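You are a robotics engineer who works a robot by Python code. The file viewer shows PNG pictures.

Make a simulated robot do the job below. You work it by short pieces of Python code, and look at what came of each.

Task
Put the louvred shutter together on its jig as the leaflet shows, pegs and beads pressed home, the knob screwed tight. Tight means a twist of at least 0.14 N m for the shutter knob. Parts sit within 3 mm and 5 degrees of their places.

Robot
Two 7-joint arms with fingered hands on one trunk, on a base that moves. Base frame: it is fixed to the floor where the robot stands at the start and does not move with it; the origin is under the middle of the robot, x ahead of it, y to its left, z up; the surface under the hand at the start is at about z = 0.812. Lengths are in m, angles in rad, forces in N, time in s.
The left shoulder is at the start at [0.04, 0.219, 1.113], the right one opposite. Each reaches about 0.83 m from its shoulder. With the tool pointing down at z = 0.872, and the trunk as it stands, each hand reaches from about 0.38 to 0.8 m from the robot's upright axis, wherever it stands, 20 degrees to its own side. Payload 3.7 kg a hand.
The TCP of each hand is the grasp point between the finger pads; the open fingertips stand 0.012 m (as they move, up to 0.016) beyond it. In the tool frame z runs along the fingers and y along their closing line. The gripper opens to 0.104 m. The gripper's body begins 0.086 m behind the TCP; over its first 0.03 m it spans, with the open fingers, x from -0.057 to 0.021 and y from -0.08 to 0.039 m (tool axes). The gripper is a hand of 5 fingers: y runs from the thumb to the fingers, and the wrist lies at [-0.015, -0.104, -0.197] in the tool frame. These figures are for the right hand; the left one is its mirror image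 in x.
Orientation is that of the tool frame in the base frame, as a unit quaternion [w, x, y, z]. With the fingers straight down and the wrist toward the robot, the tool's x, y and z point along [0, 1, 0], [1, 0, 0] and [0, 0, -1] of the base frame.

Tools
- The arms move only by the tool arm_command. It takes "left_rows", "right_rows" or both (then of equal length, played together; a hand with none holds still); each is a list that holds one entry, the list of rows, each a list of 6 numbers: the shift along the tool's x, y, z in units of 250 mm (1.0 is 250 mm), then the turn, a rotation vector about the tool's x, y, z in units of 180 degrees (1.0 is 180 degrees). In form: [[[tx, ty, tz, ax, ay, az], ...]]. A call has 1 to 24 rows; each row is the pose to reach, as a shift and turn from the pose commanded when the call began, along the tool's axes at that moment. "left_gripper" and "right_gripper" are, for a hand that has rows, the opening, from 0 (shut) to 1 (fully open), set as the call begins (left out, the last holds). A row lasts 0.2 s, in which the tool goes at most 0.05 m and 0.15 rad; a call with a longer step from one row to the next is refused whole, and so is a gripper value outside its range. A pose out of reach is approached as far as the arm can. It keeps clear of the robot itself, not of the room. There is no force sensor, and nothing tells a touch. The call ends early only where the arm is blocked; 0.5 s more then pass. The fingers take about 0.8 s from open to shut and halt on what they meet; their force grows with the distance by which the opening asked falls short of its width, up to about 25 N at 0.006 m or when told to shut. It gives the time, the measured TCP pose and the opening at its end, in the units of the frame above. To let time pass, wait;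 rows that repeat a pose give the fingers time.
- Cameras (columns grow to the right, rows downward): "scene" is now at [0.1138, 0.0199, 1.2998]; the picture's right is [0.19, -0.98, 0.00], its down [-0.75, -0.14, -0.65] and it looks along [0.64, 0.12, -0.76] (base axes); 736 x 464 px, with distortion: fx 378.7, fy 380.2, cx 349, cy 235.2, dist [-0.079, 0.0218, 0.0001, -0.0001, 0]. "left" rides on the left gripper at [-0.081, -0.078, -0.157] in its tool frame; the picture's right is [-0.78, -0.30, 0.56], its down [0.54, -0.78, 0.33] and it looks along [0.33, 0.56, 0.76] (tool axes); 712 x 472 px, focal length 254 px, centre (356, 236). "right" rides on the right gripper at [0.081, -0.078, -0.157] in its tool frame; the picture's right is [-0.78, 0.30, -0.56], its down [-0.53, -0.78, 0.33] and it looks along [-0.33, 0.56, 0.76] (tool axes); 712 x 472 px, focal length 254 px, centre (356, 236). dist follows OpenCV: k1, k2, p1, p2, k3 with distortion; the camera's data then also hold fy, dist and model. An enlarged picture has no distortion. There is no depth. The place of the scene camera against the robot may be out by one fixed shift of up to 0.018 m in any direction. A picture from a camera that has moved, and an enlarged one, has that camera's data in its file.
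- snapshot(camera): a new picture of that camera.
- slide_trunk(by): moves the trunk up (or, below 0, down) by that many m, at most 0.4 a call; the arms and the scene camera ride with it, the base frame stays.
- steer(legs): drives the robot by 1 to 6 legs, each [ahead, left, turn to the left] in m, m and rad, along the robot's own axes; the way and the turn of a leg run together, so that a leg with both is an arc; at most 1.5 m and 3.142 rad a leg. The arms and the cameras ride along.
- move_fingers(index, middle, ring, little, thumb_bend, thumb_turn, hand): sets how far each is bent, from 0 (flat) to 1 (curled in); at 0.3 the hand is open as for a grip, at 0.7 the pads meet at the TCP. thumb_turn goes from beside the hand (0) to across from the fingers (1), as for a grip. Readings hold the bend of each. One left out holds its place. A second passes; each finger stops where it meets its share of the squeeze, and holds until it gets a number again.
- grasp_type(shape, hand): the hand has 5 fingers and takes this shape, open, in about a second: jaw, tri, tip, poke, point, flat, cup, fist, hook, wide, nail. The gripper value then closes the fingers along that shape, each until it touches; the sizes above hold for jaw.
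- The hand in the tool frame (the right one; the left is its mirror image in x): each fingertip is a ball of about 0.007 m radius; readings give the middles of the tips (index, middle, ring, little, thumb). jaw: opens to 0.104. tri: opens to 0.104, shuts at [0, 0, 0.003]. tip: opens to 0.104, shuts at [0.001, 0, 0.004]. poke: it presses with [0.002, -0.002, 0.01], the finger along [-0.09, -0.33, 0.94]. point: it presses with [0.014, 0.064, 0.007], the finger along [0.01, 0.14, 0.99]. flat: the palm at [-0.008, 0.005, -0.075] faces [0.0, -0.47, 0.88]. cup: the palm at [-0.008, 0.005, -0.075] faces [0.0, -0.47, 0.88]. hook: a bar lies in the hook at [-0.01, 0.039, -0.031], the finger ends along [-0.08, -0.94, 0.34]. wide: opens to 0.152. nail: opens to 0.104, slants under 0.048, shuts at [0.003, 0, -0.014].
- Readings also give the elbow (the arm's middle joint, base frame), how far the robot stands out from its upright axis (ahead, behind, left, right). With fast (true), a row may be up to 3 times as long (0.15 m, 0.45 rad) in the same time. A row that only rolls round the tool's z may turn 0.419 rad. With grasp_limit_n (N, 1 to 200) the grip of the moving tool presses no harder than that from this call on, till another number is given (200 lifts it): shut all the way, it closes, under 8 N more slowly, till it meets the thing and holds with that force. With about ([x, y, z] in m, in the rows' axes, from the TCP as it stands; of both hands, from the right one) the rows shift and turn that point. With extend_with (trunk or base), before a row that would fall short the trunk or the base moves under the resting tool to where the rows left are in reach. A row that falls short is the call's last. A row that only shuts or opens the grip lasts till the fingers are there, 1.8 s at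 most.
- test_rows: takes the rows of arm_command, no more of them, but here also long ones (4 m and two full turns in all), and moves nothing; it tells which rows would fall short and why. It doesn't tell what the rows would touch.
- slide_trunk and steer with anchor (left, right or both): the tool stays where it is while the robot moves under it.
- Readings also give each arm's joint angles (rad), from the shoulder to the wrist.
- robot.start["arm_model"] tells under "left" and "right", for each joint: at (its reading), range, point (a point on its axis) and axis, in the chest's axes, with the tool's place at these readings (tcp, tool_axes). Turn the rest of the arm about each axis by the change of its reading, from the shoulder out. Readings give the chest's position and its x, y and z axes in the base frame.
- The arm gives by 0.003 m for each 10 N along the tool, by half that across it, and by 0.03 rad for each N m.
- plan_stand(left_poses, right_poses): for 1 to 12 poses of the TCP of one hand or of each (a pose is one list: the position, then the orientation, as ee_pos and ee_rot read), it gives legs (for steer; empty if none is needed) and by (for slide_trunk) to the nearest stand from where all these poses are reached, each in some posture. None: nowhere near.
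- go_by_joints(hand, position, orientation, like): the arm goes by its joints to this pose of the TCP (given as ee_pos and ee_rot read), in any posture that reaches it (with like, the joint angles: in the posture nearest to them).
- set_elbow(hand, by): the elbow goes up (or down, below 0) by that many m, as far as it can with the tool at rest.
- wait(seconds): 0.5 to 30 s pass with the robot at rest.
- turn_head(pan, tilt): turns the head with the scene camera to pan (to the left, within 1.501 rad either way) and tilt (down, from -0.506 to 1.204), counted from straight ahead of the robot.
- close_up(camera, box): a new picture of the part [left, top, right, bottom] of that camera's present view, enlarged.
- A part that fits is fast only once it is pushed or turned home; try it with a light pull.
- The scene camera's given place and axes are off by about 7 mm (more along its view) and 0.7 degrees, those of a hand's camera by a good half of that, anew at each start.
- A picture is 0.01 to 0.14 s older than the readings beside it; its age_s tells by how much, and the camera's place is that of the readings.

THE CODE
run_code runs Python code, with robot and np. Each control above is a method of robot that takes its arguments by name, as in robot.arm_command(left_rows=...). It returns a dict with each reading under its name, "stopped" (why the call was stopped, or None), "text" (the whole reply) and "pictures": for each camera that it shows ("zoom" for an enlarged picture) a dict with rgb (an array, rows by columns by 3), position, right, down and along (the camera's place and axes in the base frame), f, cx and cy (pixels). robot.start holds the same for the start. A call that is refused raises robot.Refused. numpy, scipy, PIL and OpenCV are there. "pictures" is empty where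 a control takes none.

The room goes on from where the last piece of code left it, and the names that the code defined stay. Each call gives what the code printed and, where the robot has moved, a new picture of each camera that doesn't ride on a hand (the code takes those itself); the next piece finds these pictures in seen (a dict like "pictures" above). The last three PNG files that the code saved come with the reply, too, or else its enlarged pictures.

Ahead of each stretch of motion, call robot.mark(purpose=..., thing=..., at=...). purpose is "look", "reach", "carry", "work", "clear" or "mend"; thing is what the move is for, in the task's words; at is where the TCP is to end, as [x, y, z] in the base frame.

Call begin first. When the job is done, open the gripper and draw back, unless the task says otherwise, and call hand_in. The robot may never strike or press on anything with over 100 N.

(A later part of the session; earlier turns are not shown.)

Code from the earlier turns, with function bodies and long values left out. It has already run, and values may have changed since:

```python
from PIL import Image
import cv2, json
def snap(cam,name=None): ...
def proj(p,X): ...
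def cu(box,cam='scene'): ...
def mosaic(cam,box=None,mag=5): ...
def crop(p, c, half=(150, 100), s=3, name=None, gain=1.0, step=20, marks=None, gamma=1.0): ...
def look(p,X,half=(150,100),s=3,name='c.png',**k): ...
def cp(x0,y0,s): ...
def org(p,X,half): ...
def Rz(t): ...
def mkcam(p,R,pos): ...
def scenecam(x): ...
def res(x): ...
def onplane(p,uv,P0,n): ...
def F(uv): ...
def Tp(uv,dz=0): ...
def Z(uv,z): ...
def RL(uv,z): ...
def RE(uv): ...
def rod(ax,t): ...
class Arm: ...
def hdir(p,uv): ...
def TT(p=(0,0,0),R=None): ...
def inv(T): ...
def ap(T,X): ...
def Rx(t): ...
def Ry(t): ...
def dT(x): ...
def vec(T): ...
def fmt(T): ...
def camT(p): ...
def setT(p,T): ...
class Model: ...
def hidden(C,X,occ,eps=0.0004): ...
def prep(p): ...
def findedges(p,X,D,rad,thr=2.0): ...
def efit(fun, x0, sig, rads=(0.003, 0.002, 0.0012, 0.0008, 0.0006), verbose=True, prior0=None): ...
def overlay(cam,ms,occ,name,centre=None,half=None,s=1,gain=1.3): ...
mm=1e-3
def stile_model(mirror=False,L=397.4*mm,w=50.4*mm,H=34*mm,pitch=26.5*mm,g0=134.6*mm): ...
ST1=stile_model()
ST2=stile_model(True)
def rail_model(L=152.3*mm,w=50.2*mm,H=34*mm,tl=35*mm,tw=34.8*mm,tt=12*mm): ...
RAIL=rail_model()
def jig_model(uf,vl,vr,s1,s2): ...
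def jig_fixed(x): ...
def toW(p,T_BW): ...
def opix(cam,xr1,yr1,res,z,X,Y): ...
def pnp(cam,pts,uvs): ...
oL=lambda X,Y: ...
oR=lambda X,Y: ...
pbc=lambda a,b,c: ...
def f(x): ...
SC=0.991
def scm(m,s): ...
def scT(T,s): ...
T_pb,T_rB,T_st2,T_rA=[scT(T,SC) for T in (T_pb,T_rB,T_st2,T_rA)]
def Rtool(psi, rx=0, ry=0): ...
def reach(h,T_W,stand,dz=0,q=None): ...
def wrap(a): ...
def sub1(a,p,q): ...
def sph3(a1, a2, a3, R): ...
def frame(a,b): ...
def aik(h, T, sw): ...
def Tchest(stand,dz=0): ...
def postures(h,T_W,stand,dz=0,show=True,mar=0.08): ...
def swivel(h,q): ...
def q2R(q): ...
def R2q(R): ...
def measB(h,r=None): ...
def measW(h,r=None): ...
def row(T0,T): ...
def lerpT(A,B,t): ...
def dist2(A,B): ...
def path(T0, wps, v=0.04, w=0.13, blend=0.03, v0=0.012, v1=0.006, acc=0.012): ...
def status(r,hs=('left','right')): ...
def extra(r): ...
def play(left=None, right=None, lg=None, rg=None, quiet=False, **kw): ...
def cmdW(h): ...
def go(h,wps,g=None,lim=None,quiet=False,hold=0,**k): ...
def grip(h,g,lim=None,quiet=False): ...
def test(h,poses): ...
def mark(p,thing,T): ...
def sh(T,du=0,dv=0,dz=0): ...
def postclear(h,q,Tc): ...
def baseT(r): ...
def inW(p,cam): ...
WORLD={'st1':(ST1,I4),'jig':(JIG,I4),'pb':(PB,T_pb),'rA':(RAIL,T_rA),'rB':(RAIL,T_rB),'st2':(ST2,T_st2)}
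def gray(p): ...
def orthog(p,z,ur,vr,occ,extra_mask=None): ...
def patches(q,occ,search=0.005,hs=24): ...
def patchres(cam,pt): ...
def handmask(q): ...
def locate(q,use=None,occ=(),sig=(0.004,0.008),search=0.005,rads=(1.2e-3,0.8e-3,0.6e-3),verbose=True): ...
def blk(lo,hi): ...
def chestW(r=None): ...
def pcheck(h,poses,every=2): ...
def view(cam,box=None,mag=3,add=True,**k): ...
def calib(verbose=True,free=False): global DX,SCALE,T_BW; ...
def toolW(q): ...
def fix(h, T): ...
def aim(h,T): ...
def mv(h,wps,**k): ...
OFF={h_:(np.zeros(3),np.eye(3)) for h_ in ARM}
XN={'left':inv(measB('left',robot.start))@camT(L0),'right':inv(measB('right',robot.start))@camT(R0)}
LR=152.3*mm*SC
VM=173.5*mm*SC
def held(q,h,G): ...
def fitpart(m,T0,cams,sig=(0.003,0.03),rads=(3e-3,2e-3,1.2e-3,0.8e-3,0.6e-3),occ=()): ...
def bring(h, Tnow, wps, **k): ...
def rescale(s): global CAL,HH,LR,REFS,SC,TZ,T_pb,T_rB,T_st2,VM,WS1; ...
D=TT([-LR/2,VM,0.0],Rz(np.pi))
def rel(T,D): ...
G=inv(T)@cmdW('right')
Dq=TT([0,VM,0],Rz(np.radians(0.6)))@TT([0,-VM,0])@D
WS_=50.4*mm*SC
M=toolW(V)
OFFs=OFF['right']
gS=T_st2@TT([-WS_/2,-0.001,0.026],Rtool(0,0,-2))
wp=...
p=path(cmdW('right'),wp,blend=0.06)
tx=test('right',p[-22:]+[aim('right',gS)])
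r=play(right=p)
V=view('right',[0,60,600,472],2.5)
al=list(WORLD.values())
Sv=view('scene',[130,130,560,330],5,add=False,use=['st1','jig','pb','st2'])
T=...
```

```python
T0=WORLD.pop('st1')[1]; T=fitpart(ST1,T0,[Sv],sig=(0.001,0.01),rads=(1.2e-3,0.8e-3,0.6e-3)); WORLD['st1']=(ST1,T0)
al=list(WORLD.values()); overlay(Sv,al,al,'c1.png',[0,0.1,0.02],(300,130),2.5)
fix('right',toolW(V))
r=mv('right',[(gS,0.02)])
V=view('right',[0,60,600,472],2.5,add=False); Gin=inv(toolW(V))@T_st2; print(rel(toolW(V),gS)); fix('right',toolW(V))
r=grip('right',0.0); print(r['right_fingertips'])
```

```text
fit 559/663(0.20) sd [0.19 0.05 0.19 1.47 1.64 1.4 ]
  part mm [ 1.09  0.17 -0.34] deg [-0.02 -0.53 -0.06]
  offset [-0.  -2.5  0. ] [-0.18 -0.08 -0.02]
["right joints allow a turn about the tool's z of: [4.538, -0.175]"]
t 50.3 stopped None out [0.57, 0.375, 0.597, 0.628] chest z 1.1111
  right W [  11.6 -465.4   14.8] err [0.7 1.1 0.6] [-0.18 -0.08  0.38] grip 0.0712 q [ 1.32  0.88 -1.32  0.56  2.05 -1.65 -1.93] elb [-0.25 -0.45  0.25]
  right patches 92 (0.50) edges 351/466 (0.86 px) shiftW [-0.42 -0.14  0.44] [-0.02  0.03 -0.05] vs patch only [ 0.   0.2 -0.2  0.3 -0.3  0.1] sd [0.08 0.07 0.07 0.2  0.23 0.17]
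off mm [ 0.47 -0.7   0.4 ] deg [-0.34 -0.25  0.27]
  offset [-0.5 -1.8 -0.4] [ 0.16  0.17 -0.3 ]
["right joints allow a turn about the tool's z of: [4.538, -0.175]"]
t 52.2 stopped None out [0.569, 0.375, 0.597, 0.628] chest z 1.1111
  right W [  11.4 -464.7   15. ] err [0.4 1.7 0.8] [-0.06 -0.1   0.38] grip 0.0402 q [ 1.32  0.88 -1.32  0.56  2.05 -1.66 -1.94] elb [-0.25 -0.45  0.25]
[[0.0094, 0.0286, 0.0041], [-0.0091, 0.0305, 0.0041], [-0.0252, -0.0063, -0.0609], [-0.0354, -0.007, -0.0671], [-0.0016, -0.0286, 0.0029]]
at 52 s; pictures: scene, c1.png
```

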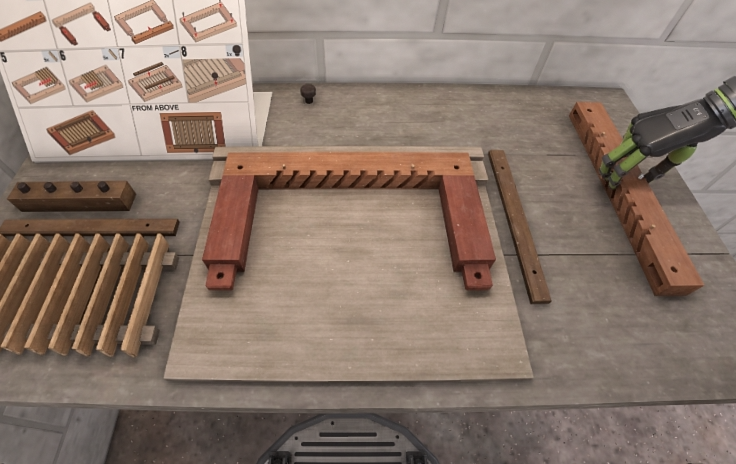

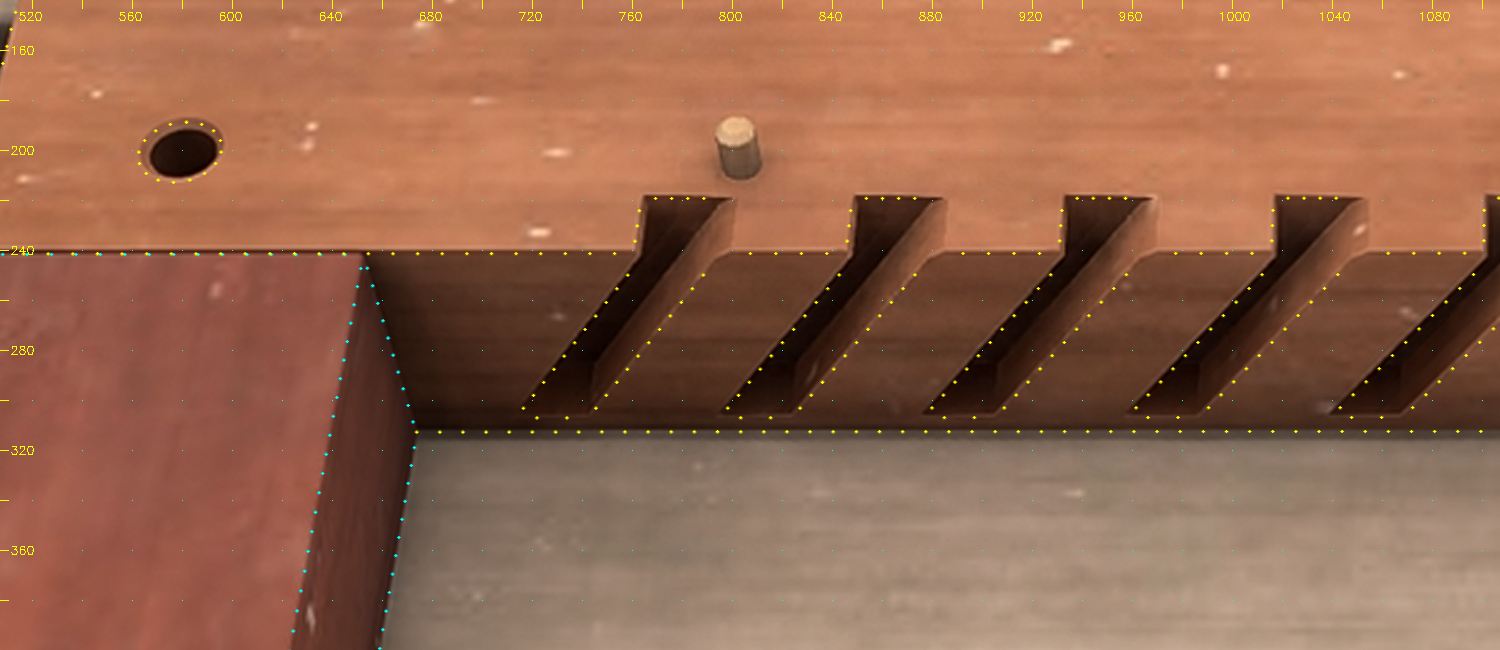

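```python
PL=[0.002,0.002,0.0001,1e-4,1e-4,0.01]
T0=WORLD.pop('st1')[1]; T=fitpart(ST1,T0,[Sv],sig=PL,rads=(1.2e-3,0.8e-3,0.6e-3)); WORLD['st1']=(ST1,T)
D2=TT([-LR+0.0005,0,0])
gI=sh(D2,-0.043,0,0.006)@inv(Gin); print(fmt(gI))
wp=[(aim('right',sh(gS,0.005,0.005,0.08)),0.025),aim('right',TT([0.05,-0.27,0.105],Rtool(62,0,-2))),aim('right',TT([0.0,-0.07,0.105],Rtool(20,0,-2))),aim('right',sh(gI,0.07,0,0.07)),(aim('right',sh(gI,-0.008,0,0.06)),0.03),(aim('right',gI),0.015)]
p=path(cmdW('right'),wp,blend=0.04,v=0.035,w=0.11,acc=0.008); print(len(p)); pcheck('right',p,2); print(test('right',p[1::2]+[p[-1],sh(p[-1],0.045,0,-0.006)]))
for T in p[::2]:
    e=ap(T@Gin,[[0,0.196,0],[-0.05,0.196,0],[0,-0.196,0],[-0.05,-0.196,0]]); print(e.round(2).tolist())
```

```text
fit 640/663(0.49) sd [0.09 0.05 0.09 0.1  0.1  0.36]
  part mm [ 0.58  0.24 -0.03] deg [-0.   -0.   -0.03]
mm [-218.05   -1.48   32.4 ] deg [125.99 126.61  -2.85]
27
0 [ 0.012 -0.466  0.024] D 0.597 e 0.0001 sw 84 [ 1.33  0.89 -1.32  0.57  2.05 -1.66 -1.91] sw 20..130 post min 0.112
2 [ 0.014 -0.462  0.065] D 0.593 e 0.0000 sw 81 [ 1.41  0.91 -1.32  0.62  2.04 -1.71 -1.84] sw 40..120 post min 0.109
4 [ 0.024 -0.415  0.096] D 0.564 e 0.0001 sw 80 [ 1.43  0.99 -1.3   0.92  2.06 -1.58 -1.51] sw 30..120 post min 0.092
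6 [ 0.036 -0.348  0.1  ] D 0.525 e 0.0000 sw 81 [ 1.41  1.02 -1.31  1.21  2.02 -1.34 -1.15] sw 20..120 post min 0.087
8 [ 0.046 -0.28   0.104] D 0.490 e 0.0000 sw 83 [ 1.44  0.99 -1.36  1.42  1.89 -1.15 -0.76] sw 10..130 post min 0.092
10 [ 0.036 -0.218  0.105] D 0.442 e 0.0001 sw 86 [ 1.49  0.97 -1.44  1.66  1.64 -1.   -0.24] sw 10..130 post min 0.097
12 [ 0.021 -0.159  0.105] D 0.403 e 0.0001 sw 88 [ 1.54  0.9  -1.52  1.84  1.33 -0.99  0.33] sw 0..130 post min 0.114
14 [ 0.006 -0.101  0.105] D 0.380 e 0.0001 sw 89 [ 1.56  0.74 -1.55  1.93  1.08 -1.15  0.84] sw -10..140 post min 0.143
16 [-0.038 -0.054  0.104] D 0.347 e 0.0000 sw 90 [ 1.58  0.59 -1.57  2.07  0.95 -1.4   1.27] sw 40..150 post min 0.167
18 [-0.1   -0.026  0.103] D 0.310 e 0.0000 sw 90 [ 1.58  0.44 -1.57  2.21  0.94 -1.65  1.62] sw 70..160 post min 0.188
20 [-0.164 -0.004  0.1  ] D 0.281 e 0.0000 sw 89 [ 1.56  0.25 -1.56  2.32  0.99 -1.89  1.95] sw 90..170 post min 0.208
22 [-0.219 -0.003  0.086] D 0.249 e 0.0000 sw 93 [ 1.59  0.13 -1.65  2.44  1.05 -1.96  2.21] sw 100..170 post min 0.218
24 [-0.221 -0.003  0.052] D 0.252 e 0.0000 sw 93 [ 1.53  0.12 -1.76  2.43  0.94 -1.93  2.24] sw 90..160 post min 0.217
26 [-0.219 -0.003  0.032] D 0.258 e 0.0001 sw 93 [ 1.5   0.12 -1.83  2.4   0.86 -1.9   2.25] sw -20..150 post min 0.216
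every row is in reach
right fingertips at the last pose, as now bent (base frame): [[0.488, -0.006, 0.835], [0.494, -0.023, 0.836], [0.462, -0.045, 0.901], [0.464, -0.056, 0.908], [0.435, -0.03, 0.837]]
[[-0.19, -0.44, -0.0], [-0.19, -0.49, -0.0], [0.21, -0.44, -0.0], [0.21, -0.49, -0.0]]
[[-0.18, -0.43, 0.04], [-0.18, -0.48, 0.04], [0.21, -0.44, 0.04], [0.21, -0.49, 0.04]]
[[-0.17, -0.36, 0.07], [-0.18, -0.41, 0.07], [0.22, -0.42, 0.07], [0.21, -0.46, 0.07]]
[[-0.14, -0.26, 0.08], [-0.16, -0.31, 0.08], [0.23, -0.38, 0.07], [0.21, -0.43, 0.07]]
[[-0.12, -0.17, 0.08], [-0.14, -0.21, 0.08], [0.23, -0.35, 0.08], [0.21, -0.39, 0.08]]
[[-0.1, -0.07, 0.08], [-0.13, -0.11, 0.08], [0.2, -0.32, 0.08], [0.17, -0.36, 0.08]]
[[-0.08, 0.01, 0.08], [-0.12, -0.02, 0.08], [0.16, -0.3, 0.08], [0.12, -0.33, 0.08]]
[[-0.06, 0.09, 0.08], [-0.1, 0.07, 0.08], [0.11, -0.26, 0.08], [0.07, -0.29, 0.08]]
[[-0.06, 0.14, 0.08], [-0.11, 0.13, 0.08], [0.04, -0.24, 0.08], [-0.01, -0.25, 0.08]]
[[-0.1, 0.17, 0.08], [-0.15, 0.17, 0.08], [-0.05, -0.22, 0.08], [-0.1, -0.22, 0.08]]
[[-0.14, 0.19, 0.07], [-0.19, 0.19, 0.07], [-0.14, -0.2, 0.07], [-0.19, -0.2, 0.07]]
[[-0.19, 0.19, 0.06], [-0.24, 0.19, 0.06], [-0.19, -0.2, 0.06], [-0.24, -0.2, 0.06]]
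[[-0.19, 0.19, 0.03], [-0.24, 0.19, 0.03], [-0.2, -0.2, 0.03], [-0.25, -0.2, 0.03]]
[[-0.19, 0.19, 0.01], [-0.24, 0.19, 0.01], [-0.19, -0.2, 0.01], [-0.24, -0.2, 0.0]]
at 52 s; pictures: scene
```

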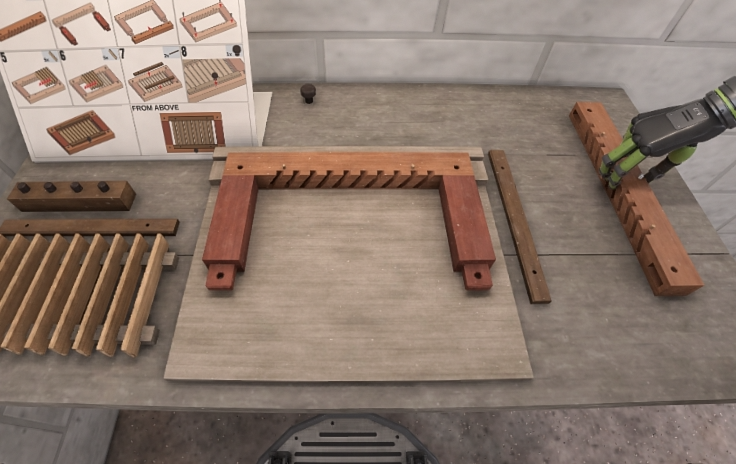

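```python
wp=[(aim('right',sh(gS,0.008,0.005,0.08)),0.025),aim('right',TT([0.075,-0.30,0.105],Rtool(74,0,-2))),aim('right',TT([0.02,-0.09,0.105],Rtool(25,0,-2))),aim('right',sh(gI,0.07,0,0.065)),(aim('right',sh(gI,-0.008,0,0.05)),0.03),(aim('right',sh(gI,-0.008,0,0.022)),0.015)]
p=path(cmdW('right'),wp,blend=0.04,v=0.035,w=0.11,acc=0.008); print(len(p)); pcheck('right',p[:14],2); tx=test('right',p[1::2]+[p[-1]]); assert 'every row' in tx
del WORLD['st2']
mark('carry','second stile',gI)
r=play(right=p); print(r['right_fingertips'])
guess=measW('right')@Gin
V=view('right',[0,0,712,472],2.5,occ=[(ST2,guess)]); Sv=view('scene',[130,140,590,400],4,add=False,occ=[(ST2,guess)]); Lv=view('left',[400,100,712,472],4,occ=[(ST2,guess)],add=False)
T=fitpart(ST2,toolW(V)@Gin,[V,Sv,Lv],rads=(6e-3,4e-3,3e-3,2e-3,1.2e-3,0.8e-3,0.6e-3)); print(rel(T,D2),'tool',fmt(toolW(V)),'in hand',fmt(inv(toolW(V))@T),fmt(Gin))
al=list(WORLD.values())+[(ST2,T)]; overlay(V,al,al,'c1.png'); overlay(Sv,al,al,'c2.png')
```

```text
27
0 [ 0.012 -0.466  0.024] D 0.597 e 0.0001 sw 84 [ 1.33  0.89 -1.32  0.56  2.05 -1.66 -1.91] sw 20..130 post min 0.112
2 [ 0.016 -0.463  0.064] D 0.595 e 0.0000 sw 81 [ 1.41  0.9  -1.32  0.59  2.04 -1.72 -1.85] sw 40..120 post min 0.111
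4 [ 0.033 -0.419  0.097] D 0.579 e 0.0001 sw 79 [ 1.45  0.92 -1.31  0.79  2.05 -1.64 -1.6 ] sw 30..120 post min 0.106
6 [ 0.056 -0.356  0.101] D 0.557 e 0.0000 sw 80 [ 1.44  0.9  -1.31  0.98  2.03 -1.47 -1.34] sw 20..120 post min 0.110
8 [ 0.069 -0.29   0.104] D 0.530 e 0.0000 sw 81 [ 1.45  0.88 -1.34  1.18  1.97 -1.28 -1.02] sw 10..120 post min 0.115
10 [ 0.057 -0.236  0.105] D 0.481 e 0.0001 sw 84 [ 1.47  0.92 -1.41  1.46  1.8  -1.07 -0.57] sw 10..130 post min 0.107
12 [ 0.044 -0.184  0.105] D 0.438 e 0.0001 sw 87 [ 1.52  0.9  -1.49  1.68  1.54 -0.97 -0.04] sw 0..130 post min 0.113
13 [ 0.037 -0.158  0.105] D 0.421 e 0.0000 sw 88 [ 1.55  0.86 -1.53  1.76  1.39 -0.97  0.23] sw 0..130 post min 0.121
["right joints allow a turn about the tool's z of: [3.142, -2.618]"]
["right joints allow a turn about the tool's z of: [0.698, -0.175]"]
t 59.1 stopped None out [0.437, 0.374, 0.599, 0.298] chest z 1.1122
  right W [-227.1   -4.    55.2] err [-0.6 -0.7  1.2] [0.1  0.13 0.13] grip 0.0389 q [ 1.72  0.08 -1.87  2.45  1.03 -1.76  2.38] elb [-0.14 -0.22  0.34]
[[0.0094, 0.0286, 0.0041], [-0.0091, 0.0305, 0.0041], [-0.0255, -0.0044, -0.0652], [-0.0369, -0.0062, -0.0704], [-0.0006, -0.029, 0.0033]]
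  right patches 183 (0.35) edges 812/877 (0.36 px) shiftW [-1.73  0.15  0.2 ] [-0.09 -0.06 -0.05] vs patch only [ 0.  0.  0.  0. -0. -0.] sd [0.05 0.05 0.04 0.1  0.09 0.08]
  scene patches 156 (0.26) edges 1031/1089 (0.42 px) shiftW [-0.02  0.1   0.25] [ 0. -0. -0.] vs patch only [ 0.  -0.1 -0.  -0.2 -0.1  0. ] sd [0.14 0.21 0.06 0.37 0.22 0.08]
  left patches 106 (0.46) edges 733/875 (0.78 px) shiftW [ 0.34 -1.02 -0.34] [ 0.22 -0.07  0.02] vs patch only [ 1.1 -0.4 -1.  -0.7 -2.5  0.2] sd [0.29 0.28 0.21 0.44 0.61 0.3 ]
 fit 320/338(0.43) 159/191(0.43) 93/109(0.24) sd [0.08 0.05 0.19 1.05 1.6  0.37]
  part mm [-200.98   -3.8    26.99] deg [-1.05 -0.01 -0.55]
off mm [-51.46  -3.8   26.99] deg [-1.05 -0.01 -0.55] tool mm [-225.49   -3.33   54.24] deg [126.34 126.31  -2.63] in hand mm [ 0.55 24.62 27.14] deg [-126.27 -127.45    1.48] mm [ 2.38 25.68 26.18] deg [-125.99 -126.61    2.85]
at 59 s; pictures: scene, c1.png, c2.png
```

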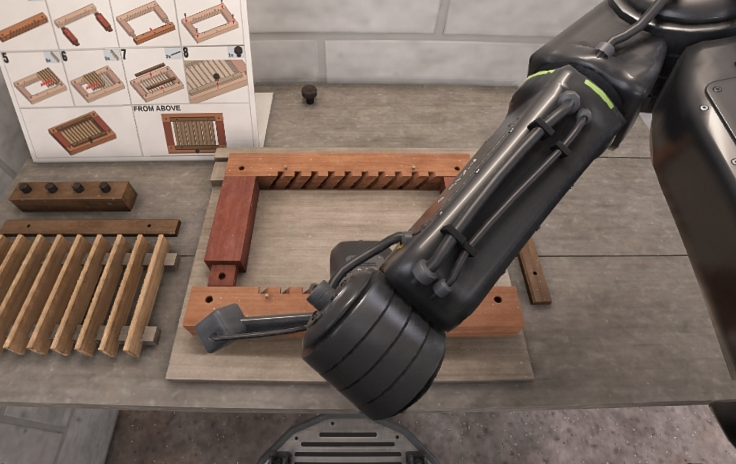

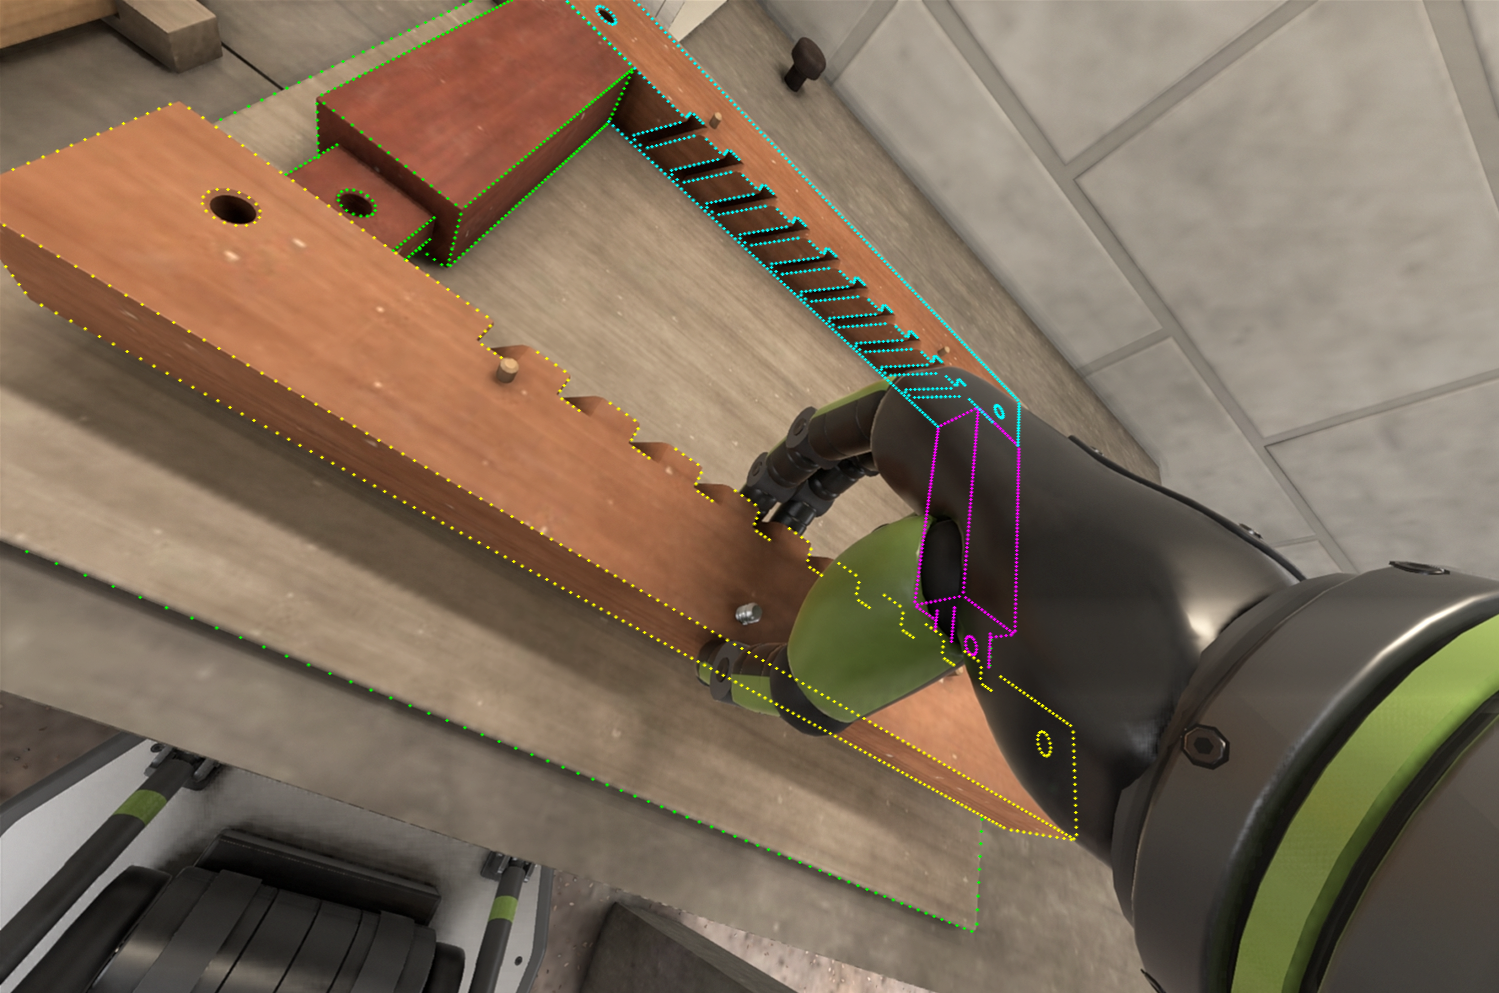

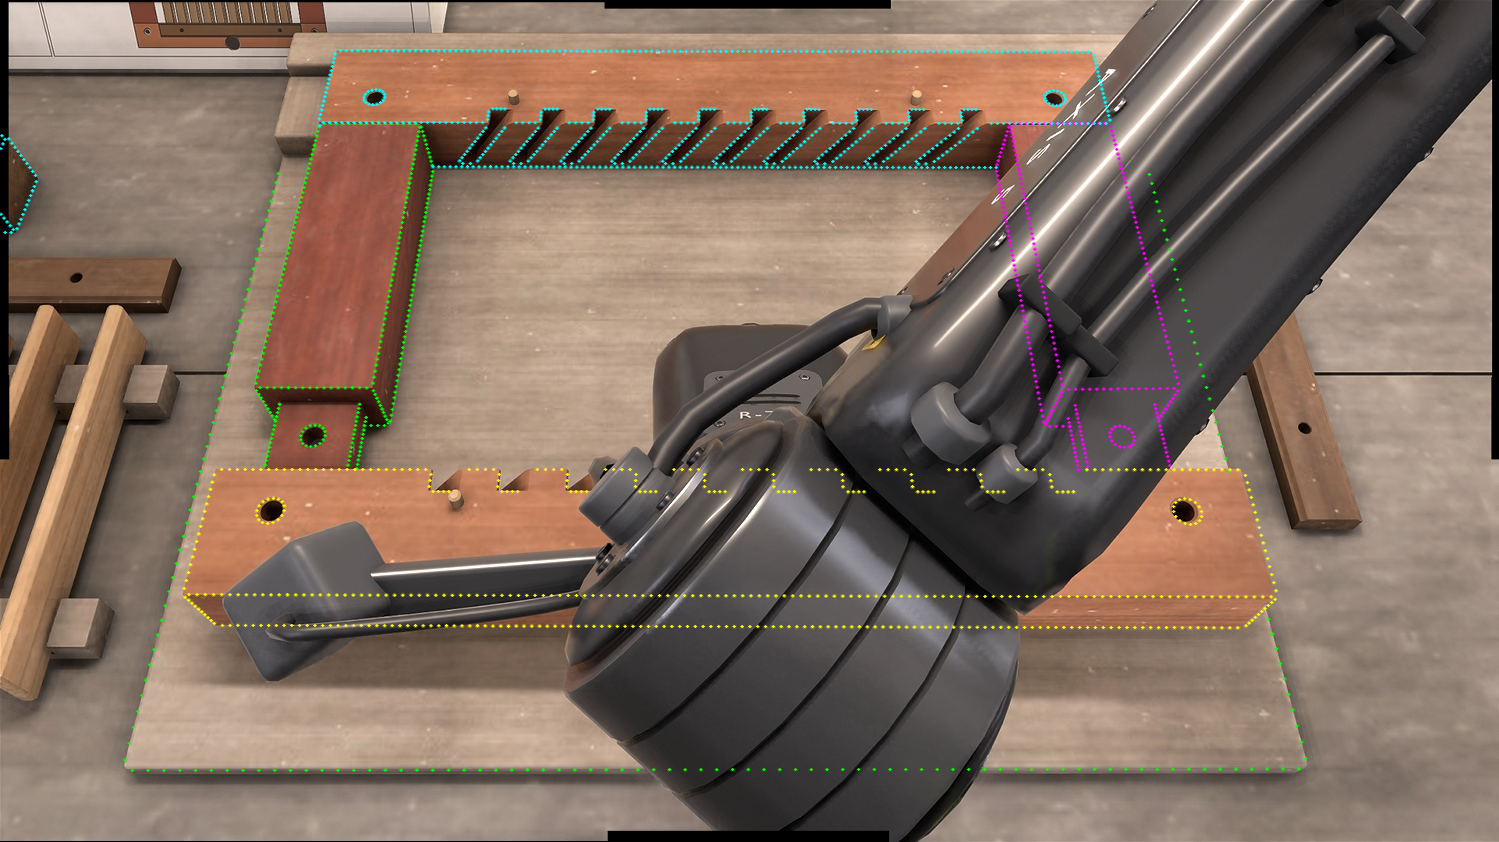

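```python
r=bring('right',T,[(sh(D2,-0.043,-0.0006,0.008),0.012),(sh(D2,-0.0375,-0.0006,0.0002),0.005)],blend=0.004)
guess=sh(D2,-0.0375,-0.0006,0.0002)
def st2look(guess,rads=(3e-3,2e-3,1.2e-3,0.8e-3,0.6e-3)):
    global V,Sv
    V=view('right',[0,0,560,472],2.5,occ=[(ST2,guess)],add=False); Sv=view('scene',[130,140,590,400],4,add=False,occ=[(ST2,guess)])
    T=fitpart(ST2,guess,[V,Sv],rads=rads); print(rel(T,D2),'tool',fmt(toolW(V)),'in hand',fmt(inv(toolW(V))@T))
    al=list(WORLD.values())+[(ST2,T)]; overlay(Sv,[(ST2,T)],al,'c2.png'); return T
T=st2look(guess)
```

```text
["right joints allow a turn about the tool's z of: [0.698, -1.745]"]
t 60.2 stopped None out [0.437, 0.374, 0.599, 0.307] chest z 1.1122
  right W [-213.4   -2.2   28.8] err [-0.9 -1.4  1.6] [-0.2   0.28 -0.16] grip 0.0389 q [ 1.67  0.1  -1.96  2.4   0.91 -1.7   2.35] elb [-0.14 -0.23  0.32]
  right patches 176 (0.34) edges 711/821 (0.43 px) shiftW [ 0.25  0.81 -0.07] [ 0.01 -0.05  0.01] vs patch only [-0. -0. -0. -0.  0. -0.] sd [0.03 0.04 0.03 0.11 0.08 0.08]
  scene patches 172 (0.25) edges 1063/1140 (0.40 px) shiftW [-0.08 -0.    0.22] [ 0.01 -0.01  0.  ] vs patch only [ 0.  -0.  -0.  -0.1 -0.1  0. ] sd [0.12 0.18 0.05 0.32 0.2  0.08]
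 fit 240/291(0.22) 168/209(0.38) sd [0.1  0.07 0.17 1.3  1.96 0.53]
  part mm [-186.22   -0.1     0.27] deg [ 0.16 -0.64 -0.03]
off mm [-36.7   -0.1    0.27] deg [ 0.16 -0.64 -0.03] tool mm [-211.37   -0.71   27.77] deg [126.25 127.35  -1.84] in hand mm [ 1.01 25.33 27.32] deg [-126.45 -127.62    2.72]
at 60 s; pictures: scene, c2.png
```

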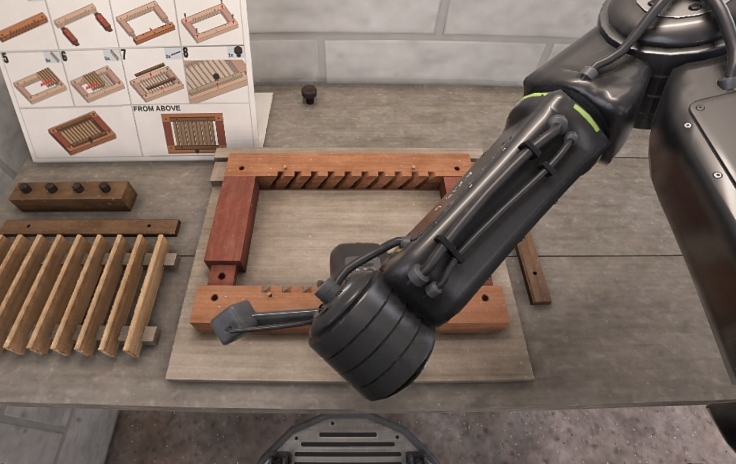

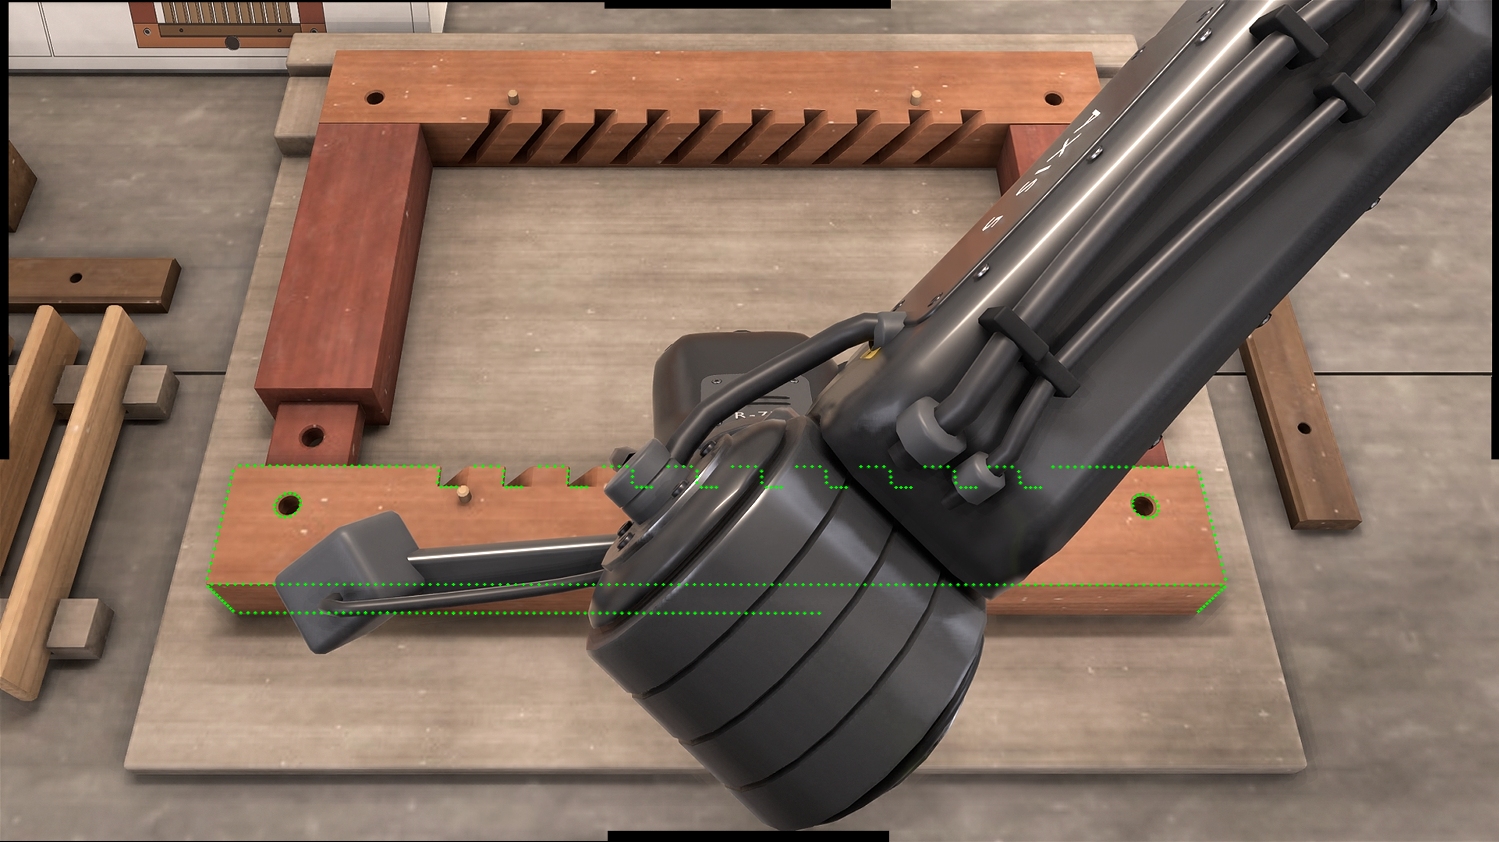

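```python
mark('work','second stile',sh(gI,0.043,0,-0.006))
Tz=TT(T[:3,3],Ry(np.radians(-0.3)))
G=inv(Tz)@cmdW('right')
r=play(right=[sh(D2,x_,-0.0005,0.0003)@G for x_ in (-0.0345,-0.032,-0.028,-0.022,-0.015,-0.009,-0.004,0.0,0.003)]); print(r['right_fingertips'])
T=st2look(D2)
```

```text
["right joints allow a turn about the tool's z of: [1.047, -1.396]"]
t 62.3 stopped None out [0.436, 0.376, 0.599, 0.33] chest z 1.1102
  right W [-174.4   -2.2   27.5] err [-1.7 -1.   0.1] [-0.13 -0.11  0.07] grip 0.0378 q [ 1.72  0.17 -1.96  2.32  0.9  -1.59  2.22] elb [-0.15 -0.25  0.33]
[[0.0091, 0.0273, 0.0041], [-0.0101, 0.0297, 0.0036], [-0.0255, -0.0044, -0.0652], [-0.0369, -0.0062, -0.0704], [-0.001, -0.0301, 0.0031]]
  right patches 178 (0.33) edges 591/660 (0.46 px) shiftW [-1.    0.15 -0.04] [ 0.01 -0.01  0.04] vs patch only [-0.  -0.  -0.  -0.1 -0.  -0. ] sd [0.03 0.04 0.03 0.11 0.07 0.08]
  scene patches 186 (0.29) edges 929/1002 (0.42 px) shiftW [-0.02 -0.09  0.21] [ 0.01 -0.    0.  ] vs patch only [ 0.  -0.1 -0.  -0.2 -0.1  0. ] sd [0.11 0.16 0.05 0.28 0.19 0.08]
 fit 308/335(0.17) 263/274(0.13) sd [0.1  0.09 0.21 1.35 1.27 0.59]
  part mm [-151.04   -0.62    1.45] deg [-0.15 -0.07 -0.09]
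off mm [-1.52 -0.62  1.45] deg [-0.15 -0.07 -0.09] tool mm [-174.37   -0.64   27.78] deg [126.13 127.56  -1.96] in hand mm [ 0.36 23.54 26.14] deg [-126.14 -127.77    1.88]
at 62 s; pictures: scene, c2.png
```

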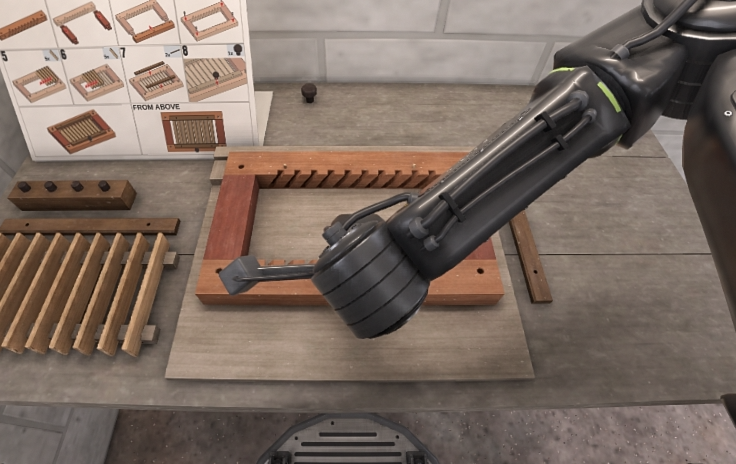

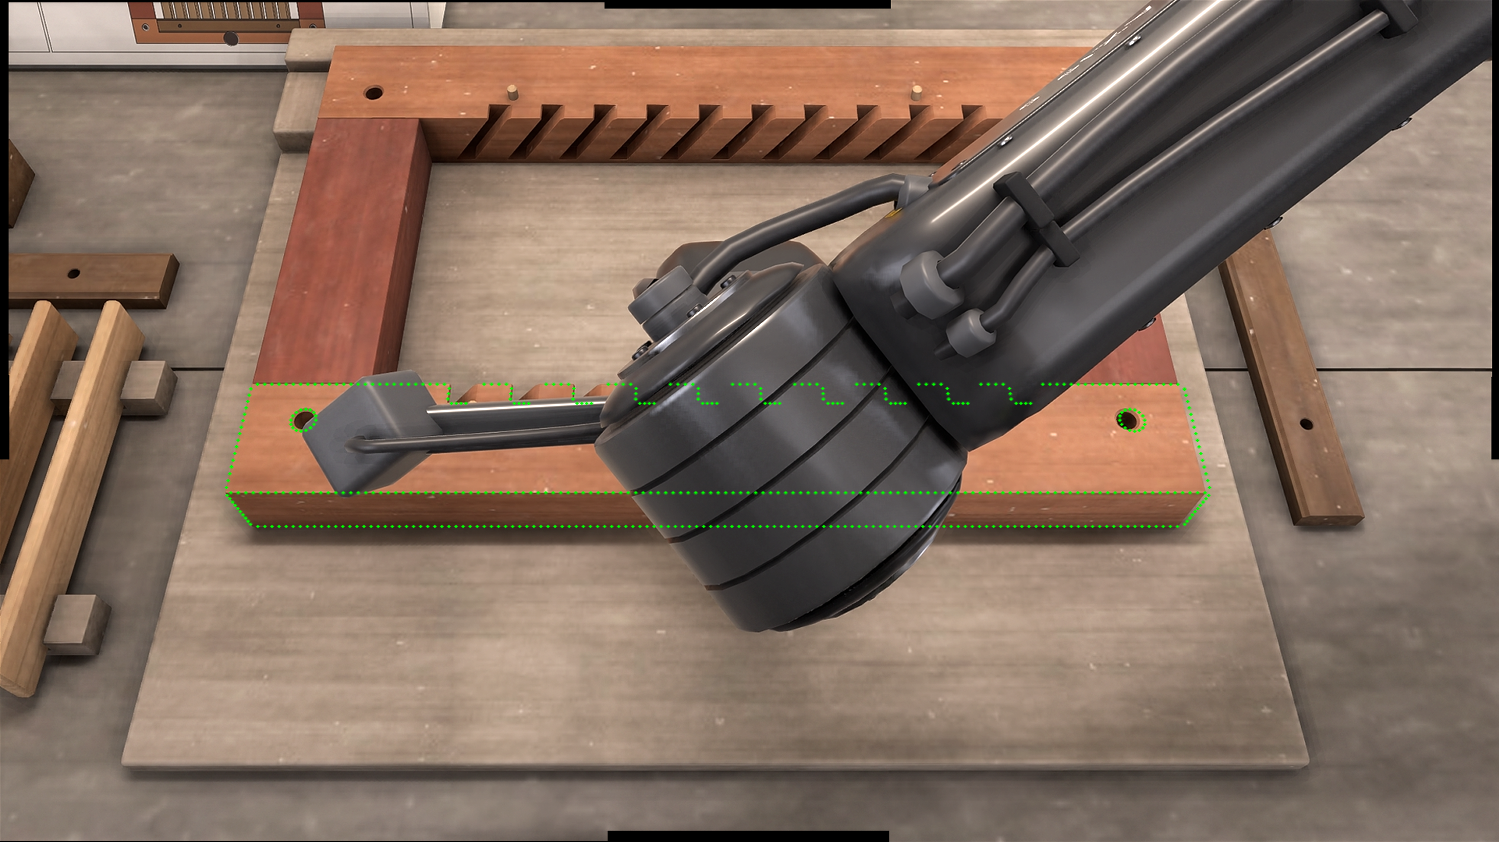

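```python
def zoomat(cam,X,half=0.03,name='c1.png',s=1.6,gain=1.3):
    p=snap(cam); q=inW(p,cam); c=proj(q,X); d=(np.array(X)-q['position'])@q['along']; hw=max(half*p['f']/d,p['rgb'].shape[1]/12); hh=hw*p['rgb'].shape[0]/p['rgb'].shape[1]
    H,W=p['rgb'].shape[:2]; l=min(max(c[0]-hw,0),W-2*hw); t=min(max(c[1]-hh,0),H-2*hh)
    z=inW(cu([l,t,l+2*hw,t+2*hh],cam),cam)
    if name: Image.fromarray((z['rgb']*gain).clip(0,255).astype(np.uint8)).resize((int(z['rgb'].shape[1]*s),int(z['rgb'].shape[0]*s)),Image.LANCZOS).save(name)
    return z
zoomat('right',[-0.155,VM,0.03],name='c1.png'); zoomat('scene',[-0.155,-VM,0.03],name='c2.png'); zoomat('left',[-0.155,VM,0.03],name='c3.png');
```

```text
at 62 s; pictures: c1.png, c2.png, c3.png
```

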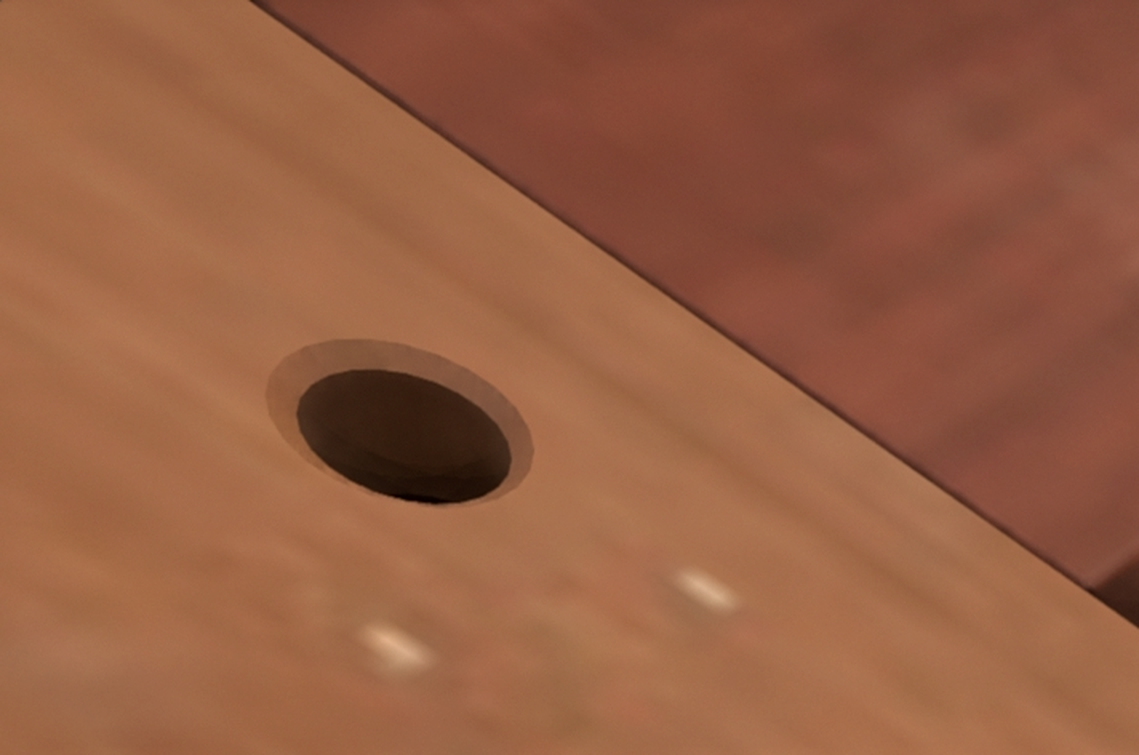

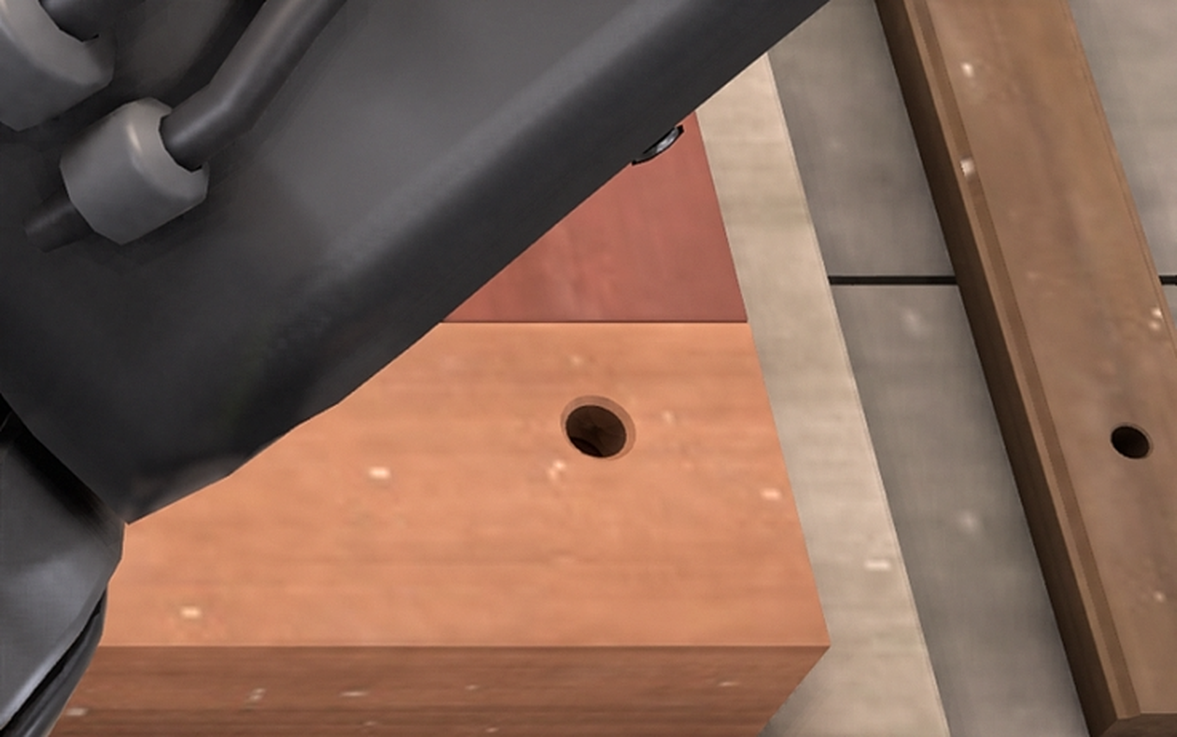

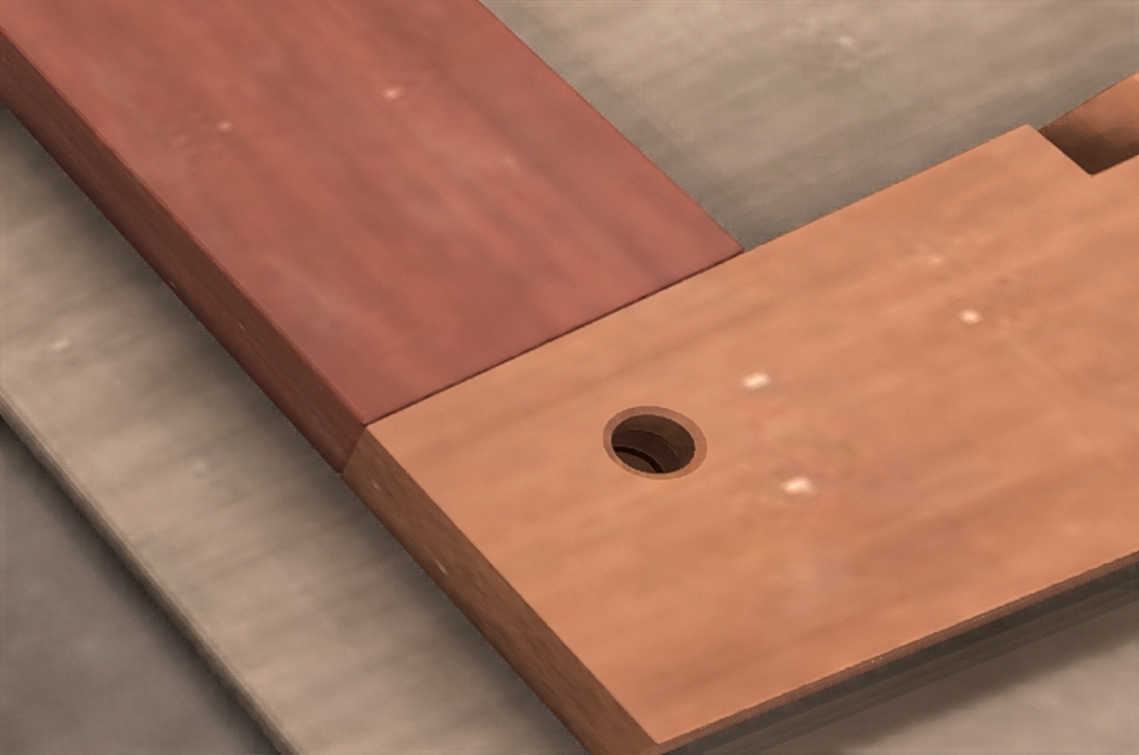

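```python
Rr=snap('right'); hm=handmask(prep(dict(Rr)))['bad']; hm=cv2.dilate(cv2.morphologyEx(hm,cv2.MORPH_CLOSE,np.ones((41,41),np.uint8)),np.ones((15,15),np.uint8))
pts=np.array([[u_,v_,0.034] for u_ in (0.03,-0.075,-0.19) for v_ in (-0.19,-0.1,0,0.1,0.19)])
Tc=chestW(); best=[]
for u_ in (-0.02,0.02,0.06):
  for v_ in (-0.34,-0.37):
    for z_ in (0.16,0.22):
      for psi in (45,60,75,90):
        for rx in (0,-10,-20):
            Tp=TT([u_,v_,z_],Rtool(psi,rx)); c_=setT(Rr,Tp@XN['right']); uv=proj(c_,pts)
            ok=(uv[:,0]>15)&(uv[:,0]<700)&(uv[:,1]>15)&(uv[:,1]<460); ok[ok]&=hm[uv[ok,1].astype(int),uv[ok,0].astype(int)]==0
            if ok.sum()<14: continue
            so=[(s,q) for s in (60,80,100,120) for q,m_,e_ in aik('right',inv(Tc)@Tp,np.radians(s)) if q[5]<0 and m_>0.1]
            if len(so)>=2: best.append((ok.sum(),round(min(postclear('right',q,Tc) for s,q in so),3),u_,v_,z_,psi,rx,c_['position'].round(2)))
for b_ in sorted(best,key=lambda b:(-b[0],-b[1]))[:12]: print(b_)
```

```text
(np.int64(15), np.float64(0.16), 0.06, -0.37, 0.16, 90, -10, array([-0.02, -0.47,  0.3 ]))
(np.int64(15), np.float64(0.158), 0.06, -0.37, 0.22, 90, 0, array([-0.02, -0.45,  0.38]))
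(np.int64(15), np.float64(0.156), 0.06, -0.34, 0.16, 90, -20, array([-0.02, -0.47,  0.28]))
(np.int64(15), np.float64(0.153), 0.06, -0.34, 0.22, 90, -10, array([-0.02, -0.44,  0.36]))
(np.int64(15), np.float64(0.149), 0.06, -0.34, 0.22, 90, 0, array([-0.02, -0.42,  0.38]))
(np.int64(15), np.float64(0.144), 0.06, -0.34, 0.16, 90, -10, array([-0.02, -0.44,  0.3 ]))
(np.int64(15), np.float64(0.118), 0.06, -0.37, 0.22, 75, -10, array([-0.05, -0.45,  0.36]))
(np.int64(15), np.float64(0.114), 0.02, -0.37, 0.16, 90, -20, array([-0.06, -0.5 ,  0.28]))
(np.int64(15), np.float64(0.114), 0.02, -0.37, 0.22, 90, -10, array([-0.06, -0.47,  0.36]))
(np.int64(15), np.float64(0.114), 0.06, -0.37, 0.22, 75, -20, array([-0.05, -0.47,  0.34]))
(np.int64(15), np.float64(0.113), 0.06, -0.34, 0.22, 75, -10, array([-0.05, -0.42,  0.36]))
(np.int64(15), np.float64(0.112), 0.02, -0.37, 0.22, 90, 0, array([-0.06, -0.45,  0.38]))
at 62 s; pictures: none, as the robot has not moved
```

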